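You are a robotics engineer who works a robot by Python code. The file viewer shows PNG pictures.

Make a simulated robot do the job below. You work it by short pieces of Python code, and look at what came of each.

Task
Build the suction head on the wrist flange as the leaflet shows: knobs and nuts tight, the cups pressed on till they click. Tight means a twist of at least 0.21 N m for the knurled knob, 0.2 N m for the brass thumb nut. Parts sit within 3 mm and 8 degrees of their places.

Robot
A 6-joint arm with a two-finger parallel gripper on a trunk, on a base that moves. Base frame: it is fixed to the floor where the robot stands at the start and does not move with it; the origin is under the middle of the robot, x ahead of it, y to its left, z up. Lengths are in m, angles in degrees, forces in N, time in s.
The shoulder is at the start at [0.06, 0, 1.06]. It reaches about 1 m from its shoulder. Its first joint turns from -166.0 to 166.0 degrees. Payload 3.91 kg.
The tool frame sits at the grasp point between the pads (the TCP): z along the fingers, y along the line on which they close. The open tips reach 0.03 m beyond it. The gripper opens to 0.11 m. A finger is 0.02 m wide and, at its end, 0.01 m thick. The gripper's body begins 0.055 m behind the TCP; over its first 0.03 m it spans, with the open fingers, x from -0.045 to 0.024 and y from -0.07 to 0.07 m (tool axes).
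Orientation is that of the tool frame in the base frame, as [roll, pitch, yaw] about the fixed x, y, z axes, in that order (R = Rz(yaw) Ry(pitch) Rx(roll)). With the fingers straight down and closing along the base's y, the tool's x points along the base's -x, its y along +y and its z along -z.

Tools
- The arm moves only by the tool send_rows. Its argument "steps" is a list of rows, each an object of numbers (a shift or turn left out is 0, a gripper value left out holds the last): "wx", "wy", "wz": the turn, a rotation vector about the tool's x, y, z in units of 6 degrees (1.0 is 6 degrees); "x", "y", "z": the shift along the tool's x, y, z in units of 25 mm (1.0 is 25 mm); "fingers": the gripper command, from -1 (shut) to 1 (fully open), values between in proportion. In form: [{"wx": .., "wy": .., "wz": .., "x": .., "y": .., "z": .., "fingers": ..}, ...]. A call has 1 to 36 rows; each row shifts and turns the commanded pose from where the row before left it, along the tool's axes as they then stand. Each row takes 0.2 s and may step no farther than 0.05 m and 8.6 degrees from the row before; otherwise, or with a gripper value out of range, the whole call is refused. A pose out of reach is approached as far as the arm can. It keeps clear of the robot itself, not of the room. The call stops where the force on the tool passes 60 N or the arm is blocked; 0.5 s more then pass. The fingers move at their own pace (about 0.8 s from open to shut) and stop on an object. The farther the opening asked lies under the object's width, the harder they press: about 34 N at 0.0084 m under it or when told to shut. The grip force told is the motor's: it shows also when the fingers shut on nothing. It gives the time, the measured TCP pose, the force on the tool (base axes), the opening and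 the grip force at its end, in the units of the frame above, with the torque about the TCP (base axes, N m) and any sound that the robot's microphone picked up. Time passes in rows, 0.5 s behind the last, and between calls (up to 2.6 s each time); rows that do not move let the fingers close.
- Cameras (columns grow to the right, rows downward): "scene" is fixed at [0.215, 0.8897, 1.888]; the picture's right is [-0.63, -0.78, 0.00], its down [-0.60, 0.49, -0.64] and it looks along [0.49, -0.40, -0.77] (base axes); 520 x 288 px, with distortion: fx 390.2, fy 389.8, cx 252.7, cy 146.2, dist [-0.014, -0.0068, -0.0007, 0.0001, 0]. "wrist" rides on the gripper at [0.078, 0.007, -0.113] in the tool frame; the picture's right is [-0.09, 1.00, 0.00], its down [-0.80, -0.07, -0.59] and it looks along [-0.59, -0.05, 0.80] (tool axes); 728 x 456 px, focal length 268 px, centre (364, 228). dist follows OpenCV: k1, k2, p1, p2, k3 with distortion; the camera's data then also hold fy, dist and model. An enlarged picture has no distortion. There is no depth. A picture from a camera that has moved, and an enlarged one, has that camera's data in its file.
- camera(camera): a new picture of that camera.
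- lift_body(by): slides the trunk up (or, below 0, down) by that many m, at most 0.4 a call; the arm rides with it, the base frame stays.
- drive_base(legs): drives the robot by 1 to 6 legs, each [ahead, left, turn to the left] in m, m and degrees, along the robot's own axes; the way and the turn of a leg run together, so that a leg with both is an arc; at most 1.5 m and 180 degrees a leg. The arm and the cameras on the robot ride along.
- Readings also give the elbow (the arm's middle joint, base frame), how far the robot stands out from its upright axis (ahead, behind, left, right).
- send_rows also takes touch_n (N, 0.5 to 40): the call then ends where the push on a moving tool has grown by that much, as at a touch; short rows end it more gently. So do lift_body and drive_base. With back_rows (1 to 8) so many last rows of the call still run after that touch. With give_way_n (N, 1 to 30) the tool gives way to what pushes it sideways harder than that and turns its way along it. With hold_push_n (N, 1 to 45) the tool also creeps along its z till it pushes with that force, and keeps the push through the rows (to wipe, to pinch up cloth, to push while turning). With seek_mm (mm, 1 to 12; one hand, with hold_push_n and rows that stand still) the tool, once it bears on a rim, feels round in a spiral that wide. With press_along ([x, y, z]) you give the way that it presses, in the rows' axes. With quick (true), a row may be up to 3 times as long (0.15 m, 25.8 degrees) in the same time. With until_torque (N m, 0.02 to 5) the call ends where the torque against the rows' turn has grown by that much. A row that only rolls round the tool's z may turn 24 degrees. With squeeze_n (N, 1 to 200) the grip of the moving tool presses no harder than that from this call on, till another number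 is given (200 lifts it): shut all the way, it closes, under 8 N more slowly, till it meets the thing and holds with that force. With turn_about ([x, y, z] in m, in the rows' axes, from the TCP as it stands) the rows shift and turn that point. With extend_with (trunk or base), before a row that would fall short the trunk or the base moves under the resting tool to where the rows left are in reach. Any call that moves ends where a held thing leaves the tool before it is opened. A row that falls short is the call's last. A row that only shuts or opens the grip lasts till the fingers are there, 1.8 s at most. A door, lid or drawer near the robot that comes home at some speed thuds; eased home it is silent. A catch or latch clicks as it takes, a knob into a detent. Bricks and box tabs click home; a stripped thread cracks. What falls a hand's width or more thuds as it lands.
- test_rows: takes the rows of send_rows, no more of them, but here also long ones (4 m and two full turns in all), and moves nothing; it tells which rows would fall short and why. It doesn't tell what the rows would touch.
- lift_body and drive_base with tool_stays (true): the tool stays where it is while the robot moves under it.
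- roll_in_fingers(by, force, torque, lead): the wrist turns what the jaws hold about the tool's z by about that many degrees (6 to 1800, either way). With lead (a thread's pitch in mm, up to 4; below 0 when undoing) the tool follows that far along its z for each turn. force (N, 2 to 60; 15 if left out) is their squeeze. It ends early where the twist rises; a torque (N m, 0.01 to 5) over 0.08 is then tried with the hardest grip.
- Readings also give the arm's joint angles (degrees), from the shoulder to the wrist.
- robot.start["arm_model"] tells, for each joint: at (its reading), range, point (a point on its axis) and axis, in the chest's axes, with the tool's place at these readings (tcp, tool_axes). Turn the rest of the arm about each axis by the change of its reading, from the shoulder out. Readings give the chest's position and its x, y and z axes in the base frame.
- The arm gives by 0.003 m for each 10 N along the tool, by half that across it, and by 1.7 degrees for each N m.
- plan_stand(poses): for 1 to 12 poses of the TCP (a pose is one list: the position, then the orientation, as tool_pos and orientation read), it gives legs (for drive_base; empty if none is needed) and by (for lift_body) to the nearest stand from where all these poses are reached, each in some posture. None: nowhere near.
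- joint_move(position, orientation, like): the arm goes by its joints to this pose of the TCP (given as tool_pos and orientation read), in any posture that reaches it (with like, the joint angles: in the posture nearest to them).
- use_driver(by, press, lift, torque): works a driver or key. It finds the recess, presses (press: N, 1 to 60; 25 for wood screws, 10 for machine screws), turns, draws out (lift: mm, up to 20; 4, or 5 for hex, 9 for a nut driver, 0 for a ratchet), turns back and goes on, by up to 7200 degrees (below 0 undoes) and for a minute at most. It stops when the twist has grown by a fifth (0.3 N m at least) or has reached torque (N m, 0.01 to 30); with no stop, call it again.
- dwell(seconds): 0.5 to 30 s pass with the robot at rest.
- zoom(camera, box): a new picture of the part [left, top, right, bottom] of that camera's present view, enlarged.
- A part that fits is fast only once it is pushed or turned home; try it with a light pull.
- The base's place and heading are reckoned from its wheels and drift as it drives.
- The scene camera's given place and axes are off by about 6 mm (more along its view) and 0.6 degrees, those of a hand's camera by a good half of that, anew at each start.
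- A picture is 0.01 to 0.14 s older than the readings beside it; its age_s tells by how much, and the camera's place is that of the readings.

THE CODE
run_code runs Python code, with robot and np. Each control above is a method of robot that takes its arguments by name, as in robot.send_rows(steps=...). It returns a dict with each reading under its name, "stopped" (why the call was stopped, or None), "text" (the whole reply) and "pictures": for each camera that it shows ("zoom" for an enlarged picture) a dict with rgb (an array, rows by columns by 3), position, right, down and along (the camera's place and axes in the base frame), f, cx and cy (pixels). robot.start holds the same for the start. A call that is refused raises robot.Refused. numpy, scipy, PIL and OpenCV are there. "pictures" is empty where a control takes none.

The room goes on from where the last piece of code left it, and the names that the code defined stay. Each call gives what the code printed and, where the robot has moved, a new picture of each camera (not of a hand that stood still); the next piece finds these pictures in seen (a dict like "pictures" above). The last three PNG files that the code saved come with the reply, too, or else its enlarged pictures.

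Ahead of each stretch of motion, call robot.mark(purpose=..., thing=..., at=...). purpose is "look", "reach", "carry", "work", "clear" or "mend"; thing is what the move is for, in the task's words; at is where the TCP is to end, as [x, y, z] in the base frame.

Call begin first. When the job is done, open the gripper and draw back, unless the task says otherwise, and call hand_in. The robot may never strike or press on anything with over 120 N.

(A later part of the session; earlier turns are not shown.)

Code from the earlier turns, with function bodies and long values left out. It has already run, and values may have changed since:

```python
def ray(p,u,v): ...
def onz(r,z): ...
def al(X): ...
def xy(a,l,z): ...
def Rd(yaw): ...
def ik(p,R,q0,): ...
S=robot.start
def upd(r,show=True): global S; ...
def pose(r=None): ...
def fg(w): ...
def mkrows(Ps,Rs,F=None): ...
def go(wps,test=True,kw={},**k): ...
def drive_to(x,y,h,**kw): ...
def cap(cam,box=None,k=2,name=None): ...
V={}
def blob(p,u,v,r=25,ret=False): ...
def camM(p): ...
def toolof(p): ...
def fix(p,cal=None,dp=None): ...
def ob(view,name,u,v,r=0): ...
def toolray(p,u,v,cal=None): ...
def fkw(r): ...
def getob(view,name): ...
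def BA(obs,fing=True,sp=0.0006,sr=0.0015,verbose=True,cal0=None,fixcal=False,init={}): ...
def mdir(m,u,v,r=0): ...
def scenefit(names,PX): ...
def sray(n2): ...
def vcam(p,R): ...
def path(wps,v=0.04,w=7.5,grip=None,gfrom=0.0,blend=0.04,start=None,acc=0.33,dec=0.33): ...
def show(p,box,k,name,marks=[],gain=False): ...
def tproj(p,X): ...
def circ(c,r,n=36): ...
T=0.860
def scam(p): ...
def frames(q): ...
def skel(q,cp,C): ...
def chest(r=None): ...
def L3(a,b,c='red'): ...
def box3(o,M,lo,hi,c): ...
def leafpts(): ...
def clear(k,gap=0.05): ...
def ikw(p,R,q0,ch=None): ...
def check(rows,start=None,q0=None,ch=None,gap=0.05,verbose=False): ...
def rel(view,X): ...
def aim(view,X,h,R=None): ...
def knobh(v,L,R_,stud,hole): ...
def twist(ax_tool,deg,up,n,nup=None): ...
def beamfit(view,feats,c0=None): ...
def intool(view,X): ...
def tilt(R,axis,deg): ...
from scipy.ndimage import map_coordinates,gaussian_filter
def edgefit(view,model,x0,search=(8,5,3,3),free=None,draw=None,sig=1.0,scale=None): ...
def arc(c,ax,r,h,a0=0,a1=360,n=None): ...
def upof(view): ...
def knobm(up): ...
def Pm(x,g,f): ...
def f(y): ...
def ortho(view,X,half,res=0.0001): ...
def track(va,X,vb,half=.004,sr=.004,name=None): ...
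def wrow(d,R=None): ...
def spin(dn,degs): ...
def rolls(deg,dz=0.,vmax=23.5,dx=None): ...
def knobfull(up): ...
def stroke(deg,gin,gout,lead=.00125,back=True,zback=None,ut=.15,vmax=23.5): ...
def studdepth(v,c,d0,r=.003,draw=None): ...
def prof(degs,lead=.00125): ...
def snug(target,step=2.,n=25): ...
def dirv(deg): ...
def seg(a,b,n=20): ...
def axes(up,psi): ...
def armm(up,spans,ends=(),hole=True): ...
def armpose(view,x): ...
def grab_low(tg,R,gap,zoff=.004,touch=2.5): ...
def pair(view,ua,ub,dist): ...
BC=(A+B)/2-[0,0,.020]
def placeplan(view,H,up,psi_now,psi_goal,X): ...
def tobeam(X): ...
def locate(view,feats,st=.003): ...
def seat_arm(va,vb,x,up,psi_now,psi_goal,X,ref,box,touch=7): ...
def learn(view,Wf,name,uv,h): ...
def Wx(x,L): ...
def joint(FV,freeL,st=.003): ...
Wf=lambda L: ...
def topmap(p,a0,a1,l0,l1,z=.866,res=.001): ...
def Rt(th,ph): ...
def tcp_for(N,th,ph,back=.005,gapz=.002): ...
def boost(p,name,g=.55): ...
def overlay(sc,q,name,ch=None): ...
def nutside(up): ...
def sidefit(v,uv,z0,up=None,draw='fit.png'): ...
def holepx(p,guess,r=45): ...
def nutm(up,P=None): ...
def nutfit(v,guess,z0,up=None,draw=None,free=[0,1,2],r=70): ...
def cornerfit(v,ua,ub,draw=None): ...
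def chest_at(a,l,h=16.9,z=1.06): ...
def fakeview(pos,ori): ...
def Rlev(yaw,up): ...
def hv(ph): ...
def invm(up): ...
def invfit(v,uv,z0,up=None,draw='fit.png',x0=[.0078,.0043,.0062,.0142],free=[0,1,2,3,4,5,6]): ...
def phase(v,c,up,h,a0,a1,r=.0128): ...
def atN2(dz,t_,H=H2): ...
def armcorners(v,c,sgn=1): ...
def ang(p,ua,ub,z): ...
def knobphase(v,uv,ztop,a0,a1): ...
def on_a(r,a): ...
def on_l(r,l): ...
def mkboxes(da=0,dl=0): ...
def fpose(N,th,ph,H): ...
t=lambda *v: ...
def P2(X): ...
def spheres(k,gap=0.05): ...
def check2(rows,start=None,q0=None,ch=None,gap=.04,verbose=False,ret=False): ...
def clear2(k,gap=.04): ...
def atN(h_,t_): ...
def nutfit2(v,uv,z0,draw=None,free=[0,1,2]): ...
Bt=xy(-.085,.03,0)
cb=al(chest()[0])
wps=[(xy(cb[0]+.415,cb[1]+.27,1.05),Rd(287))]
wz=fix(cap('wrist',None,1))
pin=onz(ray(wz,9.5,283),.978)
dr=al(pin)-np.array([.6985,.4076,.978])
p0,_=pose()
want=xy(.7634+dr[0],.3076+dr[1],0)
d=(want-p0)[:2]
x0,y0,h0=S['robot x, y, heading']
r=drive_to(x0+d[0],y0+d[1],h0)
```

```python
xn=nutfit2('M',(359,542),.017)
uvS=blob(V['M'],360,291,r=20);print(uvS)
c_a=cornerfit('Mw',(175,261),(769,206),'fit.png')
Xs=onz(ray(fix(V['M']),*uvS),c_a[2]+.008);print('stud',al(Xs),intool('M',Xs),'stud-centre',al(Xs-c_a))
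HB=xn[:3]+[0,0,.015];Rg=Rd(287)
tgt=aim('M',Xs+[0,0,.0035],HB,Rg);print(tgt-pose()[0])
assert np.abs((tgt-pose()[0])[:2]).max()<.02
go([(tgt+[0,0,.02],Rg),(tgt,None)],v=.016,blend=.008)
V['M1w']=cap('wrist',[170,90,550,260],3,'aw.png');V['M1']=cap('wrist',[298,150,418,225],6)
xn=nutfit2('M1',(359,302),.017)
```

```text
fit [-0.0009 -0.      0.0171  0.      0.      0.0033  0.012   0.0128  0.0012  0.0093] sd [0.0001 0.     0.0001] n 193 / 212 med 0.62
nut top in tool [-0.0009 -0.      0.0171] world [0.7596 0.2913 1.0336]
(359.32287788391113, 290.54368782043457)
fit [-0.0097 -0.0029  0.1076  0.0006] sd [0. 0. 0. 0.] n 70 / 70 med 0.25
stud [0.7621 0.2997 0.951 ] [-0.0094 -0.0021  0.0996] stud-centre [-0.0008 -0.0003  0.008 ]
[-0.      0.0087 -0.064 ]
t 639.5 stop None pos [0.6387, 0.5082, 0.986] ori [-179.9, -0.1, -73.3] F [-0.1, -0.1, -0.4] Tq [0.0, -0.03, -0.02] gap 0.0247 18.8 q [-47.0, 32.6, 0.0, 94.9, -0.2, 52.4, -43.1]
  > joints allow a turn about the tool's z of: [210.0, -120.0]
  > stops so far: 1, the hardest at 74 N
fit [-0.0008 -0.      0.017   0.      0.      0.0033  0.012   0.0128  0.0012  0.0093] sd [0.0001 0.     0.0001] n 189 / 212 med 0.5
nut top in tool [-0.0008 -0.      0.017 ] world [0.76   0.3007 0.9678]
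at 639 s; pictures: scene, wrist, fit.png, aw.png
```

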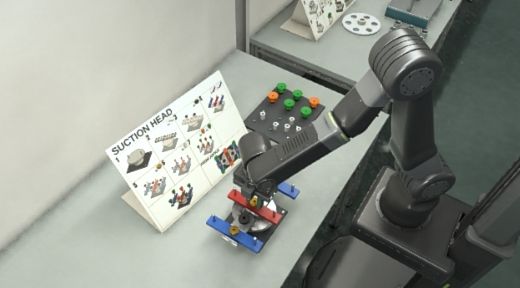

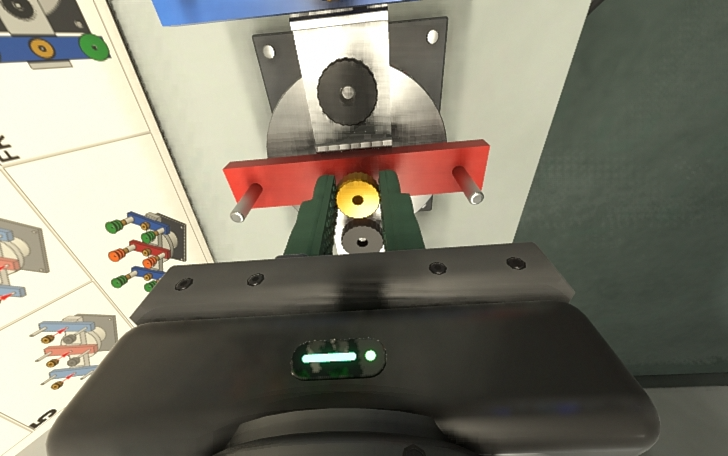

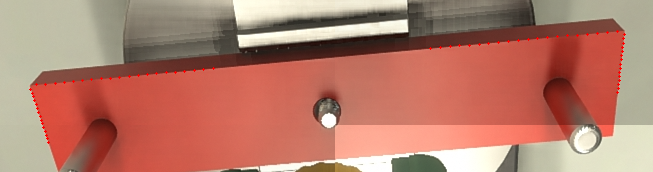

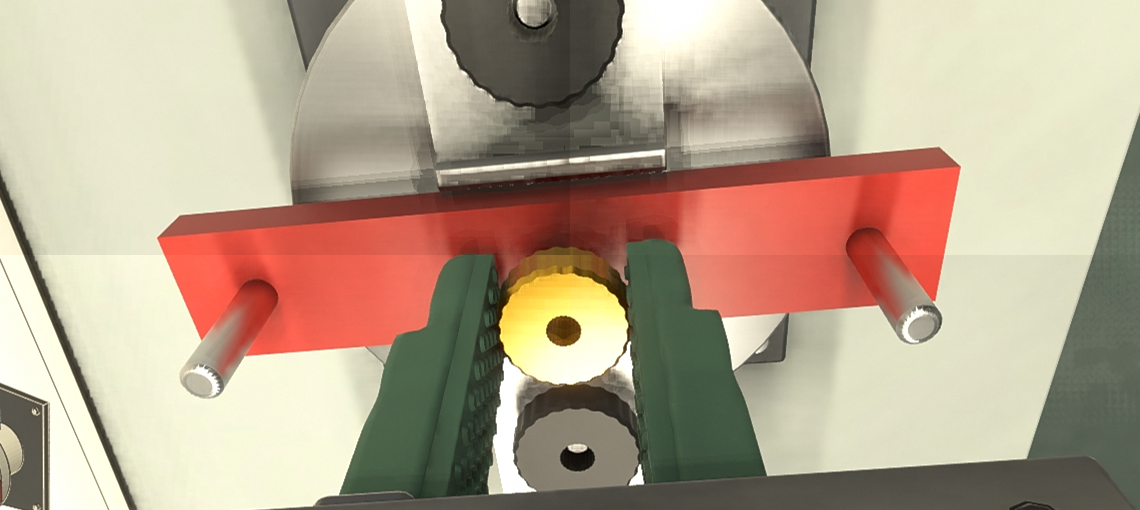

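```python
c_b=cornerfit('M1w',(158,238),(961,167))
st_=intool('M1w',Xs-c_a+c_b);HB=xn[:3]+[0,0,.015];d=st_-HB;print('stud - nut bottom',d)
assert np.abs(d[:2]).max()<.003 and d[2]>.0005
robot.mark(purpose='work',thing='brass thumb nut on the middle stud',at=[float(v) for v in pose()[0]-[0,0,.009]])
r=upd(robot.send_rows(steps=[dict(x=d[0]/.025,y=d[1]/.025,z=max(0,d[2]-.0018)/.025)]+[dict(z=.0012/.025)]*7,touch_n=5))
V['M2w']=cap('wrist',[170,90,550,260],3,'aw.png');V['M2']=cap('wrist',[298,150,418,225],6)
xn=nutfit2('M2',(359,302),.017)
```

```text
fit [-0.0007 -0.0021  0.0428  0.0006] sd [0. 0. 0. 0.] n 70 / 70 med 0.07
stud - nut bottom [ 0.0004 -0.0013  0.0028]
t 641.2 stop stopped in row 6: the force on the tool changed by as much as was asked; the commanded pose now lies on the row's line, as far along as the tool got pos [0.6413, 0.5074, 0.9813] ori [-179.9, -0.1, -73.2] F [-2.3, -0.2, -1.1] Tq [-0.05, 0.07, 0.0] gap 0.0247 19.1 q [-46.7, 33.2, 0.0, 94.8, -0.1, 52.1, -43.6]
  > joints allow a turn about the tool's z of: [210.0, -120.0]
  > stops so far: 1, the hardest at 74 N
  > stopped in row 6: the force on the tool changed by as much as was asked; the commanded pose now lies on the row's line, as far along as the tool got
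fit [-0.0007  0.      0.0169  0.      0.      0.0033  0.012   0.0128  0.0012  0.0093] sd [0.0001 0.     0.0001] n 186 / 212 med 0.53
nut top in tool [-0.0007  0.      0.0169] world [0.762  0.3001 0.9648]
at 641 s; pictures: scene, wrist, aw.png
```

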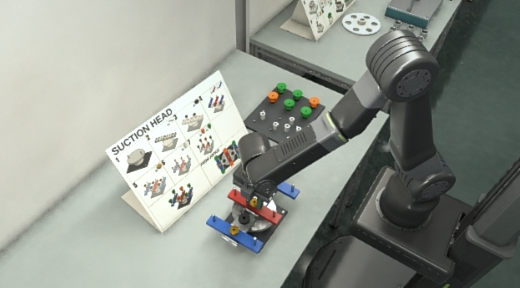

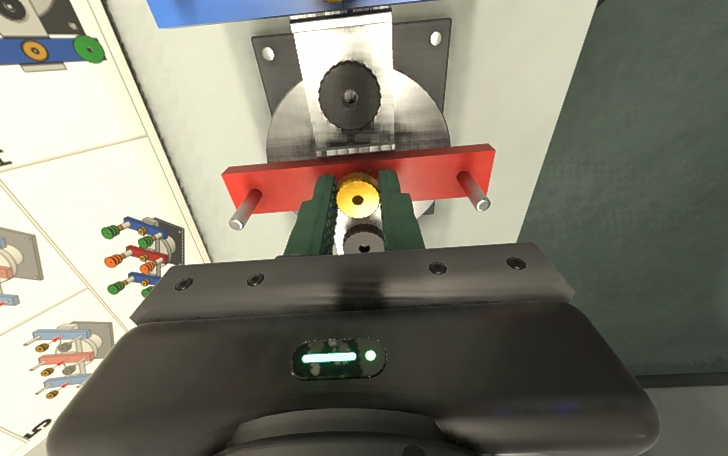

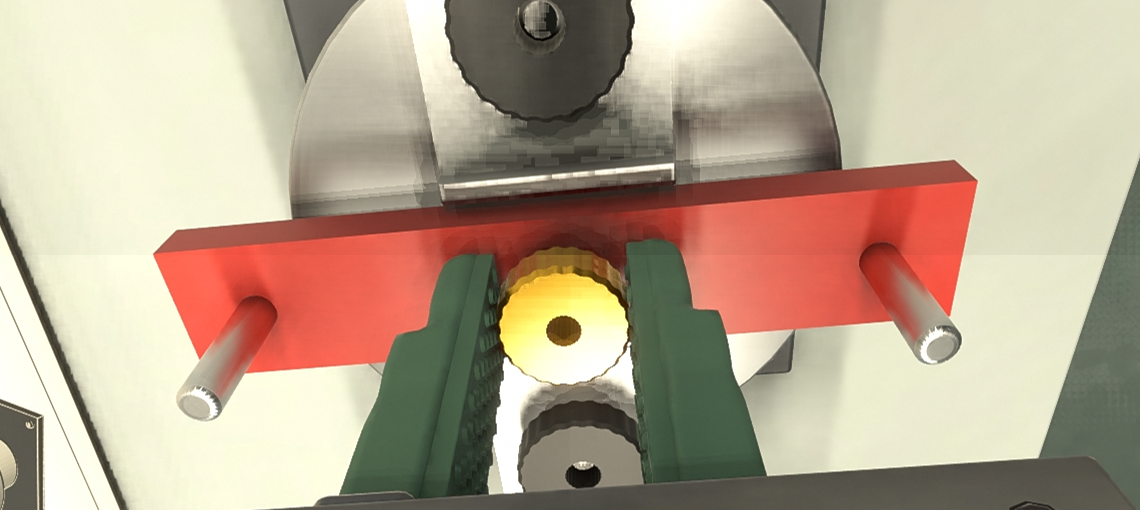

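```python
c_c=cornerfit('M2w',(153,254),(978,181))
d=intool('M2w',Xs-c_a+c_c)-xn[:3]-[0,0,.015];print('stud top - nut bottom',d,'arm top',intool('M2w',c_c))
assert d[2]<-.002
r=upd(robot.send_rows(steps=rolls(205,0,20),hold_push_n=4,squeeze_n=24,turn_about=[float(xn[0]),0,0]))
zc=r['tool_pos'][2]
r=upd(robot.send_rows(steps=[{'fingers':fg(.033)},{'x':float(xn[0]/.025),'z':-.0008/.025}]+rolls(-324,0)))
V['M3']=cap('wrist',[298,150,418,225],6,'a.png')
```

```text
fit [-0.0017 -0.0009  0.0371  0.0006] sd [0. 0. 0. 0.] n 70 / 70 med 0.25
stud top - nut bottom [-0.0006 -0.0001 -0.0028] arm top [-0.0017 -0.0009  0.0371]
t 644.1 stop None pos [0.6415, 0.5091, 0.9794] ori [-179.6, 0.2, 81.9] F [-3.7, -1.6, 1.3] Tq [0.06, 0.03, 0.03] gap 0.0247 18.8 q [-46.6, 33.5, 0.0, 94.6, 0.4, 52.1, 160.8]
  > joints allow a turn about the tool's z of: [10.0, -330.0]
  > stops so far: 1, the hardest at 74 N
t 648.5 stop None pos [0.6418, 0.5086, 0.9792] ori [-179.9, -0.1, 46.2] F [0.6, -0.1, 0.0] Tq [-0.03, 0.01, 0.01] gap 0.0325 0.1 q [-46.7, 33.4, 0.0, 94.9, 0.1, 51.5, -163.2]
  > joints allow a turn about the tool's z of: [330.0, -10.0]
  > stops so far: 1, the hardest at 74 N
at 648 s; pictures: scene, wrist, a.png
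```

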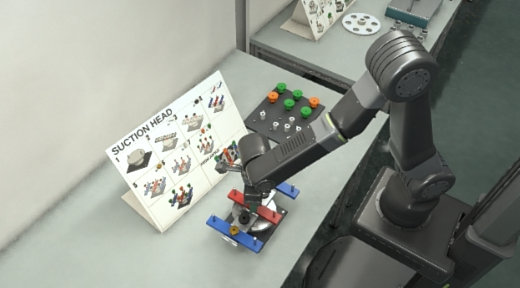

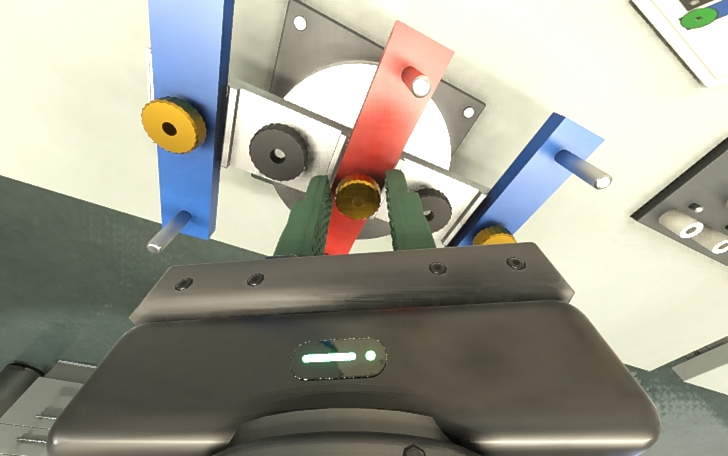

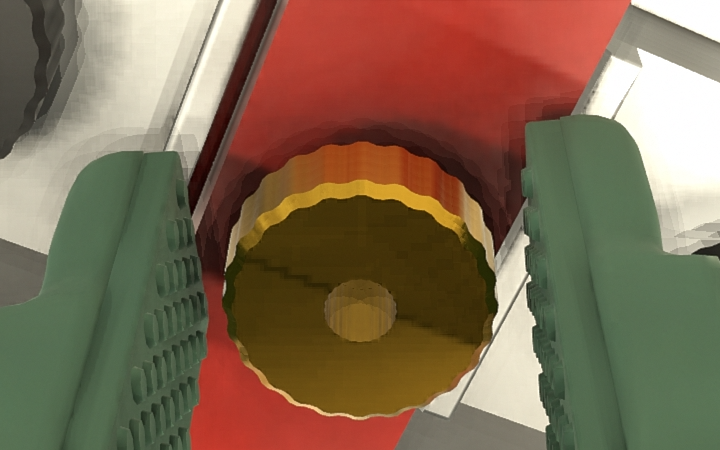

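```python
xn=nutfit2('M3',(360,311),.016)
def stroke2(deg,gin,gout,zback,ut=.14,pre=None):
    r=upd(robot.send_rows(steps=[dict(pre or {},fingers=fg(gin))]+([{'fingers':fg(gin)}] if pre else [])),False)
    if r['stopped']: return r
    r=upd(robot.send_rows(steps=rolls(deg,.001*deg/360),until_torque=ut),False)
    print('fwd',r['stopped'],r['tool_pos'],'F',r['wrist_force'],'Tz',r['ft_torque'][2],'gap',r['finger_gap'],r['finger_force'],'q6',r['joint angles'][6])
    if r['stopped']: return r
    r=upd(robot.send_rows(steps=[{'fingers':fg(gout)}]+rolls(-deg,zback),until_torque=.35),False)
    print('back',r['stopped'],r['tool_pos'],'gap',r['finger_gap'],'q6',r['joint angles'][6]);return r
r=upd(robot.send_rows(steps=[dict(x=float(xn[0]*.7/.025),y=float(xn[1]*.7/.025),z=-.001/.025)]),False)
for i in range(3):
    r=stroke2(326,.0185,.033,-.0009)
    if r['stopped']: break
V['M4']=cap('wrist',[298,150,418,225],6,'a.png')
```

```text
fit [-0.0014  0.      0.0163  0.      0.      0.0033  0.012   0.0128  0.0012  0.0093] sd [0.0001 0.     0.0002] n 184 / 212 med 0.92
nut top in tool [-0.0014  0.      0.0163] world [0.7615 0.3    0.9626]
fwd None [0.6408, 0.509, 0.9792] F [-4.6, 3.7, 0.1] Tz 0.04 gap 0.025 19.7 q6 163.1
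back None [0.6419, 0.5096, 0.9802] gap 0.0328 q6 -163.2
fwd None [0.641, 0.5094, 0.9789] F [-2.6, 3.2, 0.0] Tz 0.0 gap 0.0245 20.1 q6 163.0
back None [0.6419, 0.51, 0.9803] gap 0.0328 q6 -163.1
fwd None [0.6417, 0.5097, 0.9791] F [-1.0, 0.3, 2.0] Tz 0.05 gap 0.025 18.9 q6 163.0
back None [0.6405, 0.508, 0.9804] gap 0.0331 q6 -162.7
at 678 s; pictures: scene, wrist, a.png
```

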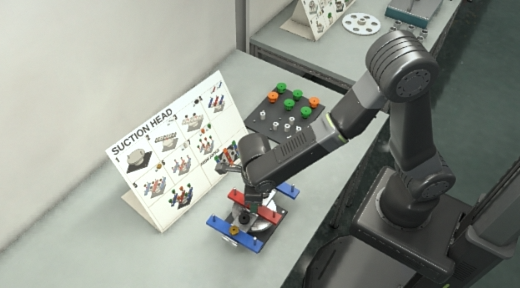

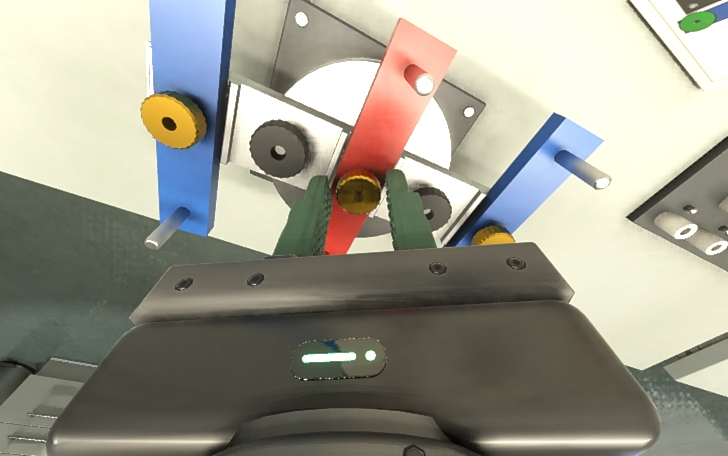

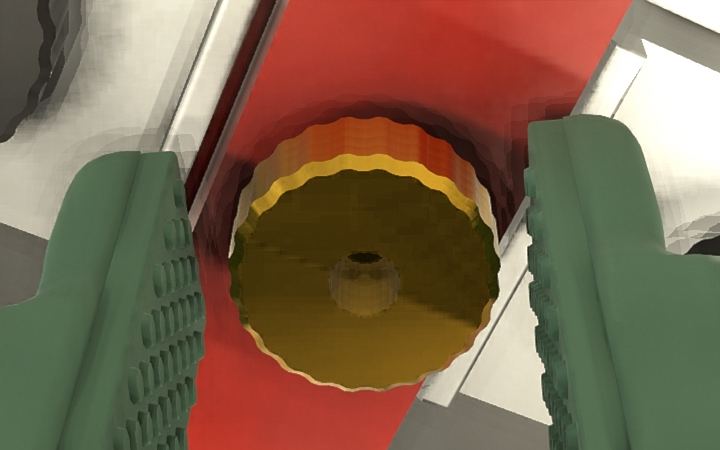

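```python
r=upd(robot.send_rows(steps=[{'z':.001/.025,'y':.0004/.025,'fingers':fg(.0185)},{'fingers':fg(.0185)}]),False)
r=upd(robot.send_rows(steps=prof([10,20,23,23,23,23,23,23,20,16,12]+[8]*14,.001),until_torque=.14))
```

```text
t 684.8 stop stopped in row 22: the torque grew by the amount asked; the commanded pose is now the measured one pos [0.6411, 0.5078, 0.9782] ori [-179.8, 0.0, 113.7] F [-0.4, -0.4, 0.7] Tq [-0.01, 0.13, -0.12] gap 0.0247 18.6 q [-46.6, 33.5, 0.0, 94.9, 0.2, 51.7, 129.1]
  > joints allow a turn about the tool's z of: [40.0, -300.0]
  > stops so far: 1, the hardest at 74 N
  > stopped in row 22: the torque grew by the amount asked; the commanded pose is now the measured one
at 685 s; pictures: scene, wrist
```

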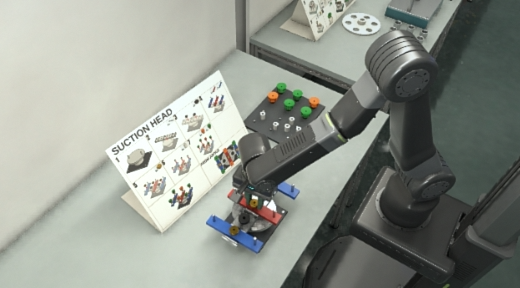

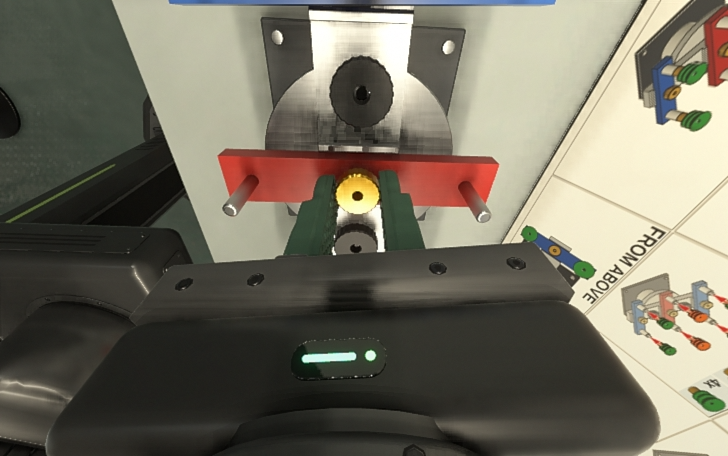

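```python
upd(robot.send_rows(steps=[{'fingers':-1}],squeeze_n=200),False)
snug(.30,3,11)
V['M5w']=cap('wrist',[170,90,550,260],3,'aw.png');V['M5']=cap('wrist',[298,150,418,225],6)
```

```text
131.9 0.11 [4.1, -0.9, 0.1] []
135.2 0.18 [3.7, -3.2, -0.4] []
138.1 0.23 [2.2, -1.9, 0.0] []
140.9 0.26 [1.0, -1.9, 0.2] []
143.9 0.26 [0.8, -1.2, 0.1] []
147.0 0.32 [3.1, -0.8, 0.0] []
at 689 s; pictures: scene, wrist, aw.png
```

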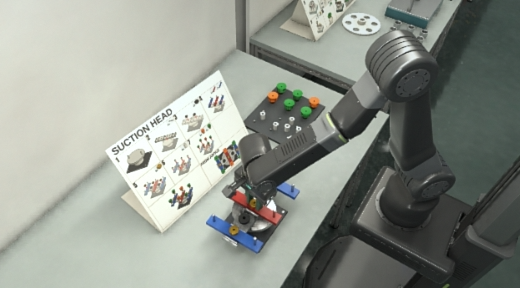

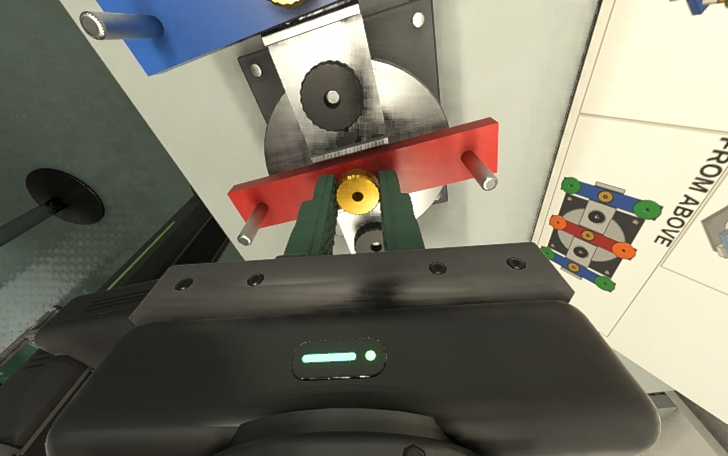

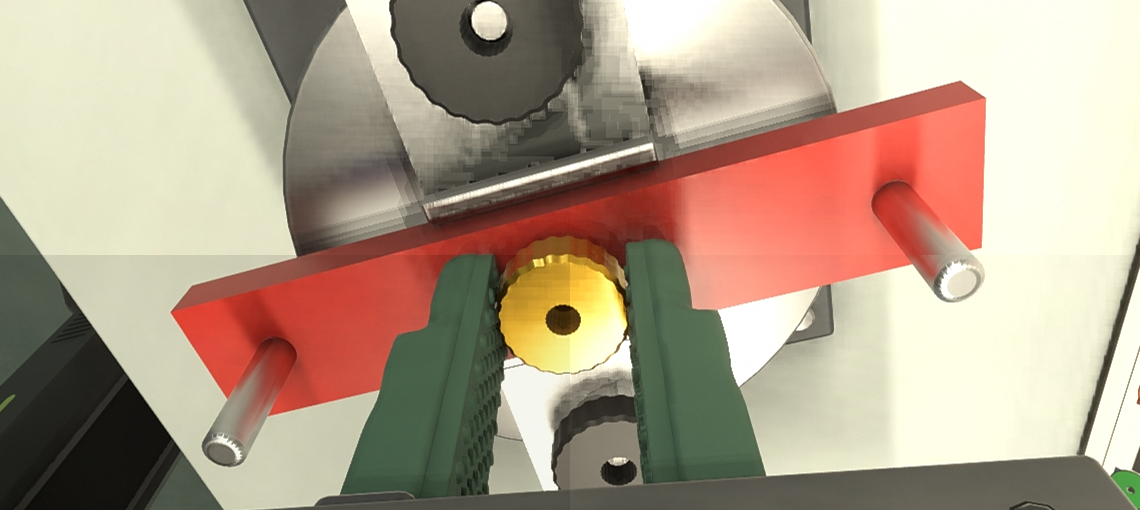

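```python
c_d=cornerfit('M5w',(172,312),(987,99));xn=nutfit('M5',(358,285),.019)
print('gap under nut',intool('M5w',c_d)[2]-xn[2]-.015)
sa=cap('scene',[240,75,330,155],6,'s.png')
```

```text
fit [0.0006 0.0005 0.0348 0.018 ] sd [0. 0. 0. 0.] n 70 / 70 med 0.22
fit [0.0007 0.     0.0184 0.     0.     0.0033 0.012  0.0128 0.0012 0.0093] sd [0.0001 0.     0.0001] n 183 / 212 med 0.53
nut top in tool [0.0007 0.     0.0184] world [0.7623 0.2998 0.9597]
gap under nut 0.0014140331496312573
at 689 s; pictures: s.png
```

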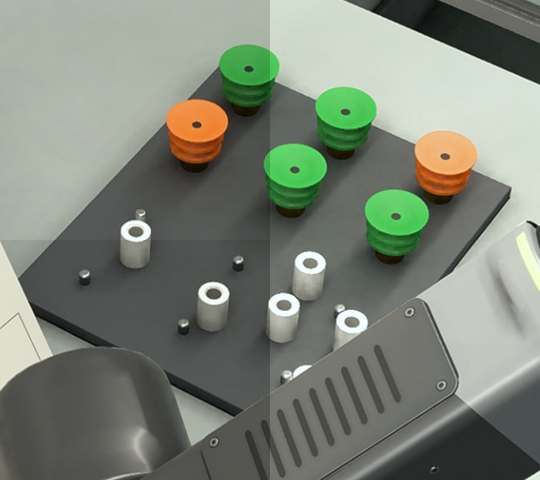

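```python
p0,R0_=pose()
BCn=c_d.copy();print('red arm centre now',al(BCn))
OFF=xy(-.001,-.008,0)
robot.mark(purpose='clear',thing='brass thumb nut on the middle stud',at=[float(p0[0]),float(p0[1]),1.03])
upd(robot.send_rows(steps=[{'fingers':fg(.035)}]),False)
s1=xy(.820,-.012,0)+OFF
robot.mark(purpose='reach',thing='white sleeve',at=[float(s1[0]),float(s1[1]),.90])
wps=[(p0+[0,0,.055],Rd(105)),(xy(.79,.10,1.03),Rd(165)),(s1+[0,0,.965],Rd(197))]
check(path(wps,blend=.025),gap=.035)
go(wps,blend=.025)
V['T']=cap('wrist',[60,60,600,300],2.5,'t.png')
```

```text
red arm centre now [0.7629 0.2995 0.9433]
rows 17 leaf/wall/table [(0.125, 'finger', 14), (0.419, 'body', 16), (0.14, 'upper', 0)] ik 0.0 dq 11.2 q [ -3.  32.   0. 102.   0.  47.   3.]
t 694.2 stop None pos [0.7876, 0.2175, 0.9649] ori [179.9, -0.1, -163.1] F [0.7, -0.1, -0.6] Tq [0.02, -0.02, 0.03] gap 0.0355 0.0 q [-3.6, 31.3, 0.0, 102.0, 0.1, 46.6, 3.0]
  > joints allow a turn about the tool's z of: [170.0, -170.0]
  > stops so far: 1, the hardest at 74 N
at 694 s; pictures: scene, wrist, t.png
```

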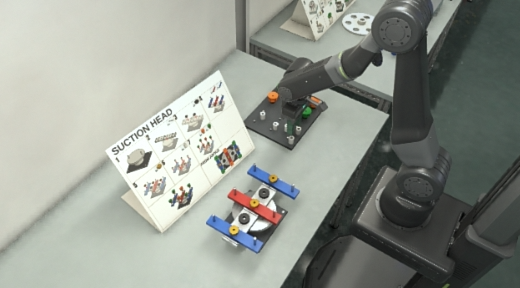

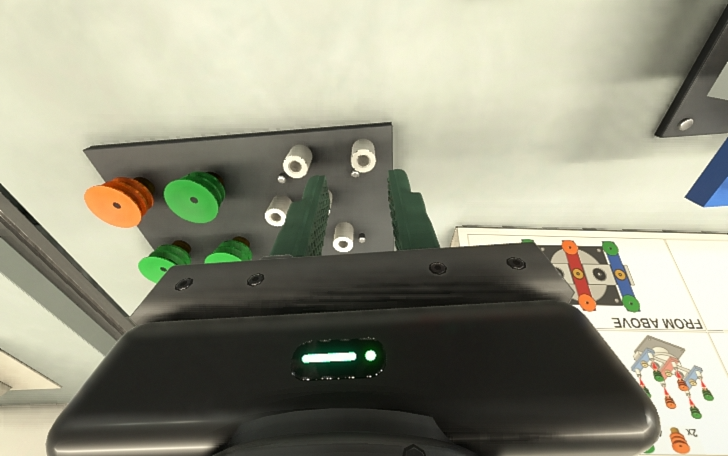

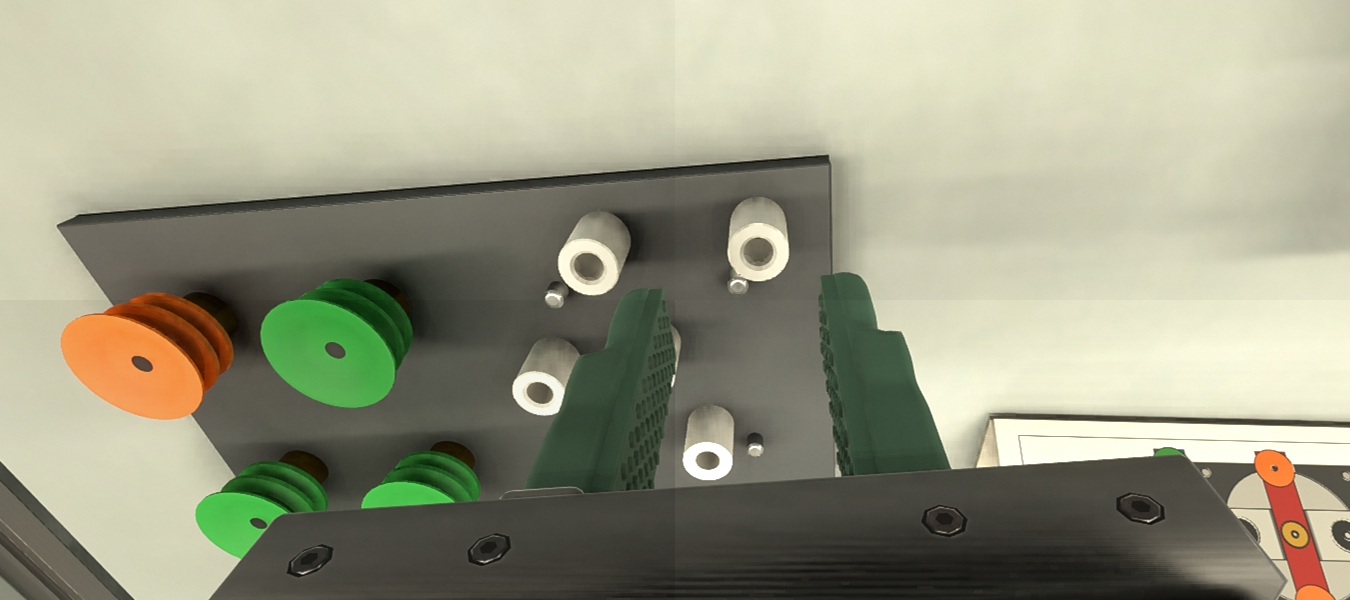

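```python
V['T1']=cap('wrist',[270,125,390,200],6,'n3.png')
up=upof('T1');tp,tR=toolof(V['T1']);wt=fix(V['T1'])
def slm(up): return lambda x:[arc(x[:3],up,x[3],0),arc(x[:3],up,x[4],0),arc(x[:3],up,x[4],-x[5],-60,60)]
uv=(559,214)
c0=intool('T1',onz(ray(wt,*uv),.892))
x=edgefit('T1',slm(up),[*c0,.0052,.010,.025],search=(8,5,3,2),free=[0,1,3,4,5],draw='fit.png')
print(al(tp+tR@x[:3]),al(tp))
wT=fix(V['T'])
for n,uv_ in dict(s2=(589,266),s4=(540,392),s5=(708,461)).items(): print(n,al(onz(ray(wT,*uv_),.892)))
for n,uv_ in dict(p1=(738,287),p2=(554,299),p3=(755,451)).items(): print(n,al(onz(ray(wT,*uv_),.877)))
print('tray corners',al(onz(ray(wT,831,163),.866)),al(onz(ray(wT,57,225),.866)),'tray bottom corner',al(onz(ray(wT,828,155),.860)))
```

```text
fit [-0.0009  0.0031  0.0729  0.0044  0.0089  0.0295] sd [0.     0.     0.     0.     0.0005] n 179 / 213 med 0.56
[ 0.8179 -0.0184  0.892 ] [ 0.8171 -0.0217  0.9649]
s2 [ 0.8177 -0.0687  0.892 ]
s4 [ 0.8604 -0.0957  0.892 ]
s5 [ 0.8954 -0.0436  0.892 ]
p1 [ 0.8353 -0.0265  0.877 ]
p2 [ 0.8342 -0.0874  0.877 ]
p3 [ 0.9044 -0.0273  0.877 ]
tray corners [0.8018 0.0056 0.866 ] [ 0.7992 -0.2442  0.866 ] tray bottom corner [0.801  0.0052 0.86  ]
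at 694 s; pictures: n3.png, fit.png
```

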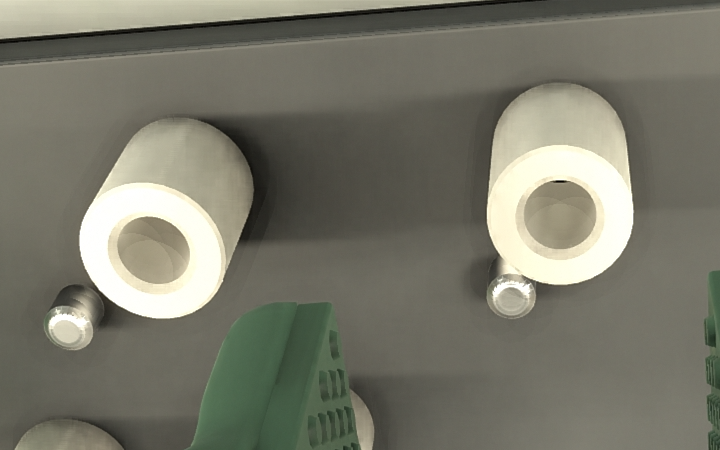

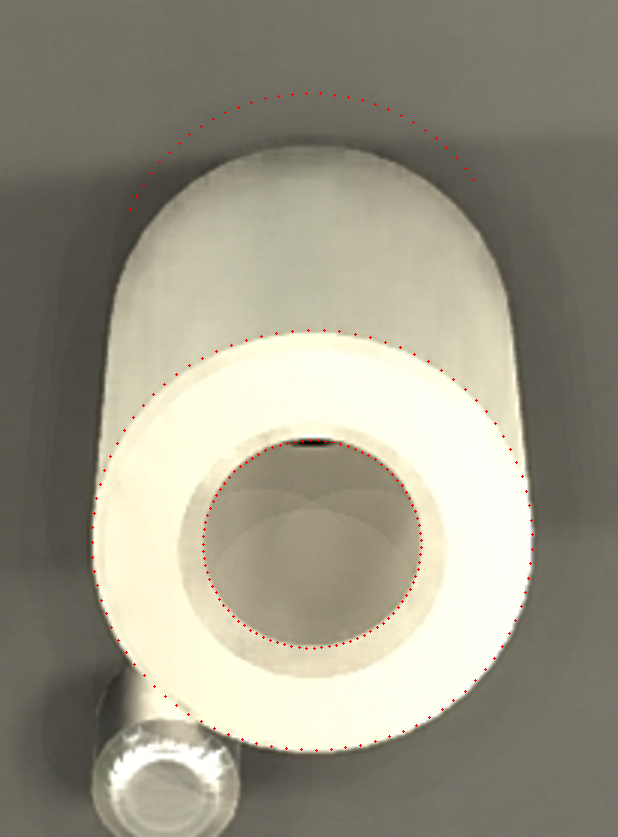

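```python
def slm(up): return lambda x:[arc(x[:3],up,x[3],-.0008),arc(x[:3],up,x[4],-.0003),arc(x[:3],up,x[4],-x[5],-60,60)]
x=edgefit('T1',slm(up),[*x[:3],.0045,.009,.022],search=(6,4,3,2),free=[0,1,2,3,5],draw='fit.png')
print(al(tp+tR@x[:3]),'bottom z',(tp+tR@x[:3])[2]-x[5])
c0=intool('T1',onz(ray(wt,153,250),.889))
x2=edgefit('T1',slm(up),[*c0,.0045,.009,.022],search=(6,4,3,2),free=[0,1,2,3,5])
print(al(tp+tR@x2[:3]),'bottom z',(tp+tR@x2[:3])[2]-x2[5])
```

```text
fit [-0.0015  0.0031  0.0738  0.0045  0.009   0.0232] sd [0.     0.     0.0001 0.     0.    ] n 208 / 213 med 0.19
[ 0.8185 -0.0185  0.8911] bottom z 0.8678820291806484
fit [-0.0016 -0.0477  0.0736  0.0044  0.009   0.0232] sd [0.     0.     0.0001 0.     0.    ] n 210 / 213 med 0.23
[ 0.8186 -0.0692  0.8912] bottom z 0.8680056032649013
at 694 s; pictures: fit.png
```

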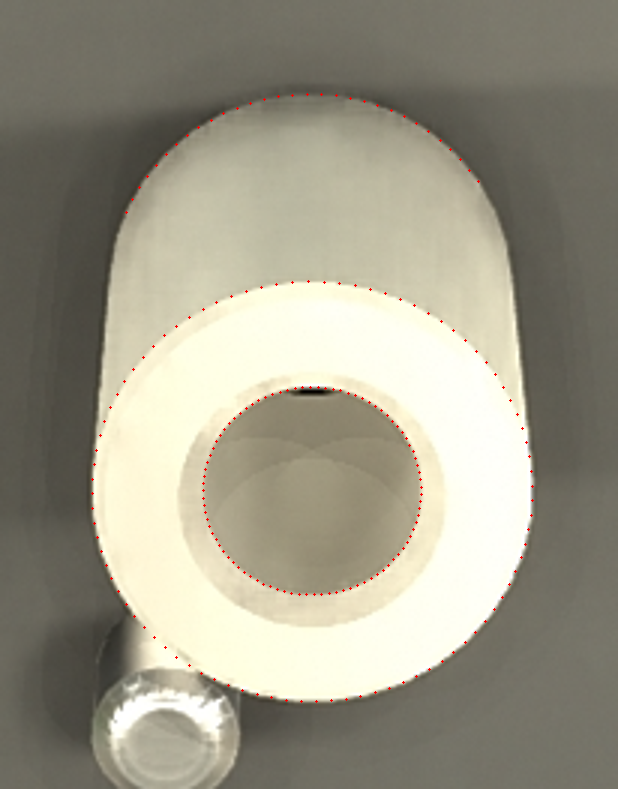

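```python
wm=fix(V['Mw']);pf=onz(ray(wm,216,357),.9772);pn=onz(ray(wm,731,314),.9772);print('red pins',al(pf),al(pn))
eb=dirv(np.degrees(np.arctan2(*(pf-pn)[1::-1]))+90);print(np.degrees(np.arctan2(eb[1],eb[0])))
PINS={'Rf':pf-eb*.1,'Rn':pn-eb*.1,'Cf':pf,'Cn':pn,'Lf':pf+eb*.1,'Ln':pn+eb*.1}
sc=scam(sa)
old={n:al(onz(ray(sc,*uv_),.891)) for n,uv_ in dict(s6=(135.5,231.5),s5=(213.5,293.5),s4=(310,263),s3=(284,305),s2=(351.5,321.5)).items()};print(old)
SLV=dict(s1=(.8185,-.0185),s2=(.8186,-.0692),s4=(.861,-.0958),s5=(.896,-.0436))
sh=np.mean([np.array(SLV[n])-old[n][:2] for n in ('s2','s4','s5')],0);print(sh)
for n in ('s3','s6'): SLV[n]=tuple(old[n][:2]+sh)
PEG=[(.8353,-.0265),(.8342,-.0874),(.9044,-.0273),(.9035,-.088),(.974,-.028),(.973,-.089)]
CUP=dict(g1=(.834,-.150),o1=(.833,-.212),g2=(.903,-.151),g3=(.902,-.212),o2=(.973,-.152),g4=(.972,-.213))
def fclear(c,yaw,obs,gap,th=.0145):
    x=al(dirv(yaw))[:2];y=np.array([-x[1],x[0]]);m=9
    for (a,l),r in obs:
        d=np.array([a,l])-c;u,v=abs(d@x),abs(d@y)
        m=min(m,np.hypot(max(0,u-.010),max(0,gap/2-v,v-gap/2-th))-r)
    return m
left=dict(SLV)
for n in ('s1','s2','s3','s5','s4','s6'):
    c=np.array(left.pop(n));obs=[(p,.009) for p in left.values()]+[(p,.003) for p in PEG]+[(p,.02) for p in CUP.values()]
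    print(n,np.round(c,4),[(y,round(fclear(c,y,obs,.031)*1000)) for y in range(137,317,15)])
```

```text
red pins [0.8277 0.2998 0.9772] [0.6978 0.2998 0.9772]
106.90996678306489
{'s6': array([ 0.9652, -0.0548,  0.891 ]), 's5': array([ 0.9001, -0.0372,  0.891 ]), 's4': array([ 0.8657, -0.0902,  0.891 ]), 's3': array([ 0.8613, -0.0522,  0.891 ]), 's2': array([ 0.8224, -0.0627,  0.891 ])}
[-0.0042 -0.0062]
s1 [ 0.8185 -0.0185] [(137, 4), (152, 9), (167, 12), (182, 10), (197, 7), (212, 2), (227, -2), (242, -3), (257, -3), (272, -3), (287, -3), (302, 0)]
s2 [ 0.8186 -0.0692] [(137, 0), (152, 2), (167, 9), (182, 7), (197, 3), (212, -3), (227, -3), (242, -3), (257, -3), (272, 1), (287, 0), (302, 1)]
s3 [ 0.8571 -0.0584] [(137, 2), (152, 2), (167, 3), (182, -3), (197, -2), (212, -2), (227, -2), (242, 5), (257, 5), (272, 6), (287, 1), (302, 2)]
s5 [ 0.896  -0.0436] [(137, -3), (152, -3), (167, -3), (182, -3), (197, -3), (212, 0), (227, 5), (242, 9), (257, 14), (272, 11), (287, 6), (302, 2)]
s4 [ 0.861  -0.0958] [(137, 8), (152, 9), (167, 10), (182, 9), (197, 10), (212, 11), (227, 6), (242, 0), (257, -3), (272, -3), (287, -3), (302, 2)]
s6 [ 0.961 -0.061] [(137, 9), (152, 2), (167, 2), (182, 2), (197, -1), (212, -3), (227, -3), (242, -2), (257, 5), (272, 11), (287, 15), (302, 15)]
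at 694 s; pictures: none, as the robot has not moved
```

```python
SP=[.0045,.009,.0232]
def sleevefit(v,X,draw=None,search=(16,10,6,4,2)):
    up=upof(v);c0=intool(v,X)
    # coarse: slide the model over the picture
    p=V[v];im=np.log(p['rgb'].astype(float)+25).mean(-1);g=np.hypot(*np.gradient(gaussian_filter(im,1.5)));g=np.minimum(g,.04)
    P=np.concatenate([tproj(p,L) for L in slm(up)([*c0,*SP])]);best=(-1,0,0)
    for du in range(-45,46,2):
        for dv in range(-45,46,2):
            s=map_coordinates(g,[P[:,1]+dv,P[:,0]+du],order=0,mode='constant').mean()
            if s>best[0]: best=(s,du,dv)
    o,d=toolray(p,*(tproj(p,c0)+best[1:]));c0=o+d*(c0[2]-o[2])/d[2]
    x=edgefit(v,slm(up),[*c0,*SP],search=(6,4,3,2),free=[0,1,2],draw=draw)
    tp,tR=toolof(V[v]);print('sleeve top in tool',x[:3],'world',al(tp+tR@x[:3]));return x[:3]
def capat(X,name,w=120,h=75,dv=0,save=None):
    tp,tR=pose();c=tR.T@(np.asarray(X)-tp);uv=tproj(dict(f=268.,cx=364.,cy=228.),c)
    V[name]=cap('wrist',[round(uv[0]-w/2),round(uv[1]-h/2+dv),round(uv[0]+w/2),round(uv[1]+h/2+dv)],6,save);return V[name]
ZT=.0105
Xs1=tp+tR@x[:3]
def take_sleeve(view,X,yaw,sq=18):
    tgt=rel(view,X)+[0,0,ZT]
    go([(tgt+[0,0,.028],Rd(yaw)),(tgt,None)],v=.018,blend=.01,grip=.031)
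    Xn=rel(view,X);capat(Xn,'P',dv=-8);c=sleevefit('P',Xn)
    assert abs(c[0])<.004 and abs(c[1])<.004 and abs(c[2]-ZT)<.004
    d=np.array([c[0]*(abs(c[0])>.0015),c[1]*.8,0])/.025
    rows=[dict(x=d[0],y=d[1],fingers=fg(.024)),{'fingers':-1}]
    upd(robot.send_rows(steps=rows,squeeze_n=sq))
    capat(Xn,'P1',dv=-8,save='n3.png');return sleevefit('P1',Xn,draw='fit.png')
hs=take_sleeve('T1',Xs1,190)
```

```text
t 696.6 stop None pos [0.7876, 0.2215, 0.9026] ori [-180.0, -0.2, -170.2] F [0.2, 0.7, -0.4] Tq [-0.01, -0.01, 0.0] gap 0.0314 0.0 q [-4.1, 39.2, 0.0, 103.8, 0.1, 37.1, 10.6]
  > joints allow a turn about the tool's z of: [160.0, -180.0]
  > stops so far: 1, the hardest at 74 N
fit [-0.0019  0.0002  0.0735  0.0045  0.009   0.0232] sd [0.0004 0.0001 0.0011] n 45 / 213 med 0.84
sleeve top in tool [-0.0019  0.0002  0.0735] world [ 0.8201 -0.0174  0.8295]
Traceback (most recent call last):
  File "code231", line 28, in <module>
    hs=take_sleeve('T1',Xs1,190)
  File "code231", line 23, in take_sleeve
    assert abs(c[0])<.004 and abs(c[1])<.004 and abs(c[2]-ZT)<.004
           ^^^^^^^^^^^^^^^^^^^^^^^^^^^^^^^^^^^^^^^^^^^^^^^^^^^^^^^
AssertionError
at 697 s; pictures: scene, wrist, 1529_zoom.png
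```

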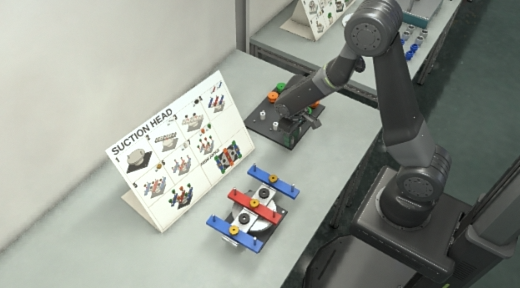

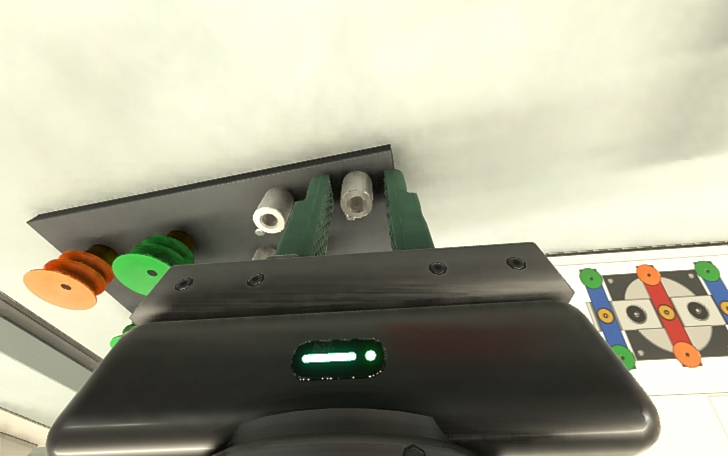

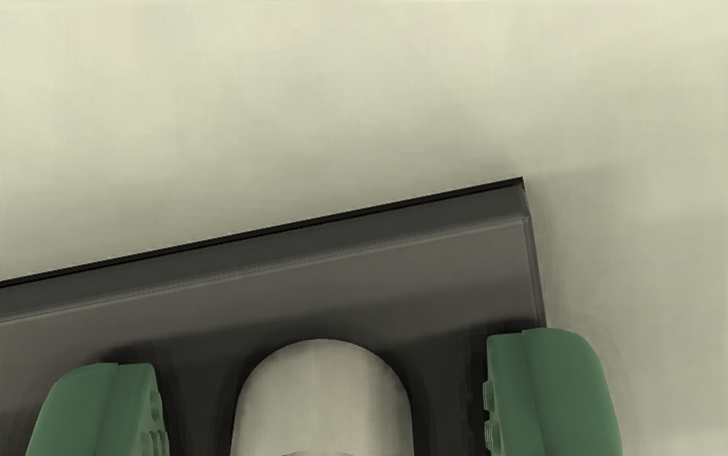

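```python
def grip_sleeve(Xn,sq=18):
    capat(Xn,'P',dv=-8);c=sleevefit('P',Xn)
    assert abs(c[0])<.004 and abs(c[1])<.004 and abs(c[2]-ZT)<.004
    d=np.array([c[0]*(abs(c[0])>.0015),c[1]*.8,0])/.025
    upd(robot.send_rows(steps=[dict(x=d[0],y=d[1],fingers=fg(.024)),{'fingers':-1}],squeeze_n=sq))
    capat(Xn,'P1',dv=-8,save='n3.png');return sleevefit('P1',Xn,draw='fit.png')
def take_sleeve(view,X,yaw,sq=18):
    Xn=rel(view,X);tgt=Xn+[0,0,ZT]
    go([(tgt+[0,0,.028],Rd(yaw)),(tgt,None)],v=.018,blend=.01,grip=.031)
    return grip_sleeve(Xn,sq)
hs=grip_sleeve(Xs1)
```

```text
fit [ 0.0002 -0.0005  0.0111  0.0045  0.009   0.0232] sd [0. 0. 0.] n 177 / 213 med 0.23
sleeve top in tool [ 0.0002 -0.0005  0.0111] world [ 0.818  -0.0179  0.8919]
t 698.4 stop None pos [0.79, 0.2209, 0.9019] ori [180.0, -0.5, -170.2] F [-0.2, 0.0, -0.2] Tq [0.04, 0.01, 0.01] gap 0.0162 17.2 q [-4.0, 39.4, 0.0, 103.5, 0.1, 37.5, 10.5]
  > joints allow a turn about the tool's z of: [160.0, -180.0]
  > stops so far: 1, the hardest at 74 N
fit [ 0.001  -0.0001  0.0105  0.0045  0.009   0.0232] sd [0.     0.     0.0001] n 182 / 213 med 0.26
sleeve top in tool [ 0.001  -0.0001  0.0105] world [ 0.8179 -0.0182  0.8923]
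at 698 s; pictures: scene, wrist, n3.png, fit.png
```

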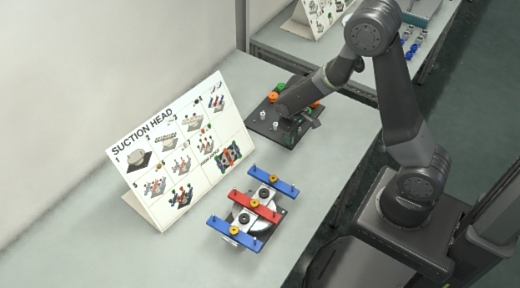

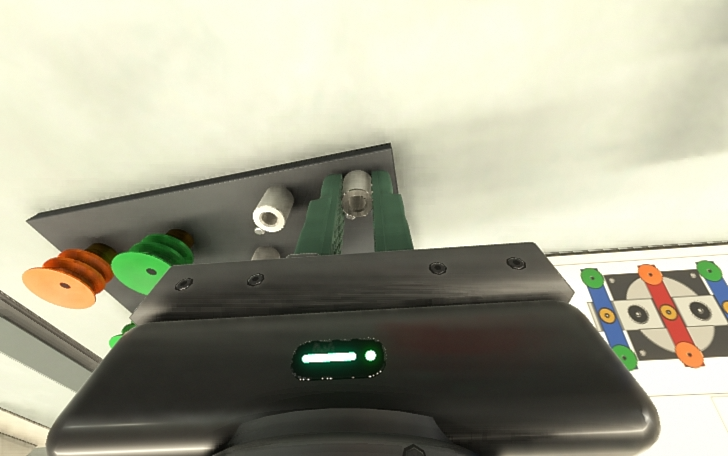

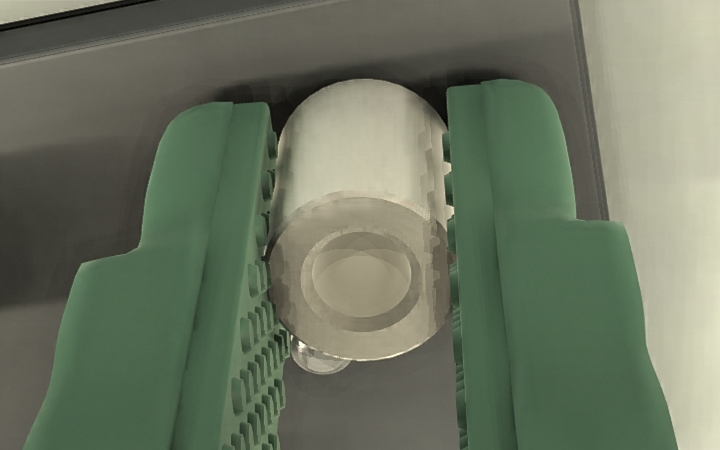

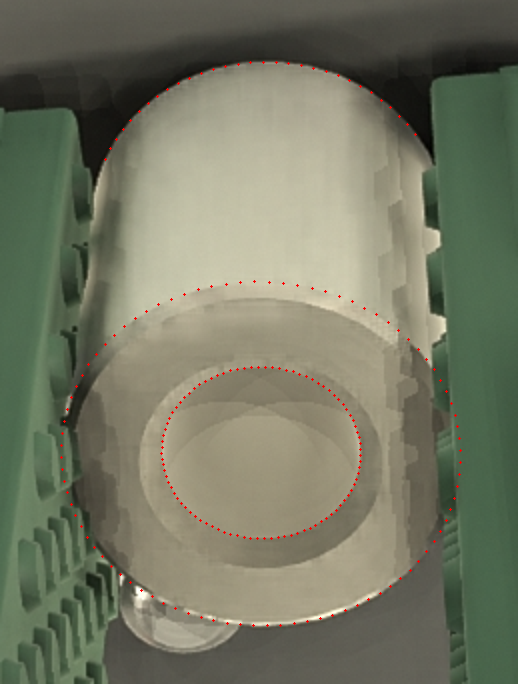

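```python
print(PINS); print(SLV); print(CUP)
print(pose())
```

```text
{'Rf': array([0.7339, 0.4318, 0.9772]), 'Rn': array([0.6096, 0.394 , 0.9772]), 'Cf': array([0.7048, 0.5274, 0.9772]), 'Cn': array([0.5805, 0.4897, 0.9772]), 'Lf': array([0.6757, 0.6231, 0.9772]), 'Ln': array([0.5514, 0.5853, 0.9772])}
{'s1': (0.8185, -0.0185), 's2': (0.8186, -0.0692), 's4': (0.861, -0.0958), 's5': (0.896, -0.0436), 's3': (np.float64(0.8571447144700811), np.float64(-0.058392373395861605)), 's6': (np.float64(0.9610050664254497), np.float64(-0.06095248833844154))}
{'g1': (0.834, -0.15), 'o1': (0.833, -0.212), 'g2': (0.903, -0.151), 'g3': (0.902, -0.212), 'o2': (0.973, -0.152), 'g4': (0.972, -0.213)}
(array([0.79  , 0.2209, 0.9019]), array([[-0.9854, -0.1702, -0.0086],
       [-0.1702,  0.9854, -0.0015],
       [ 0.0087,  0.    , -1.    ]]))
at 698 s; pictures: none, as the robot has not moved
```

```python
print(SP)
V['w0']=cap('wrist',None,2,'a.png'); V['s0']=cap('scene',[150,60,400,250],5,'b.png')
```

```text
[0.0045, 0.009, 0.0232]
at 698 s; pictures: a.png, b.png
```

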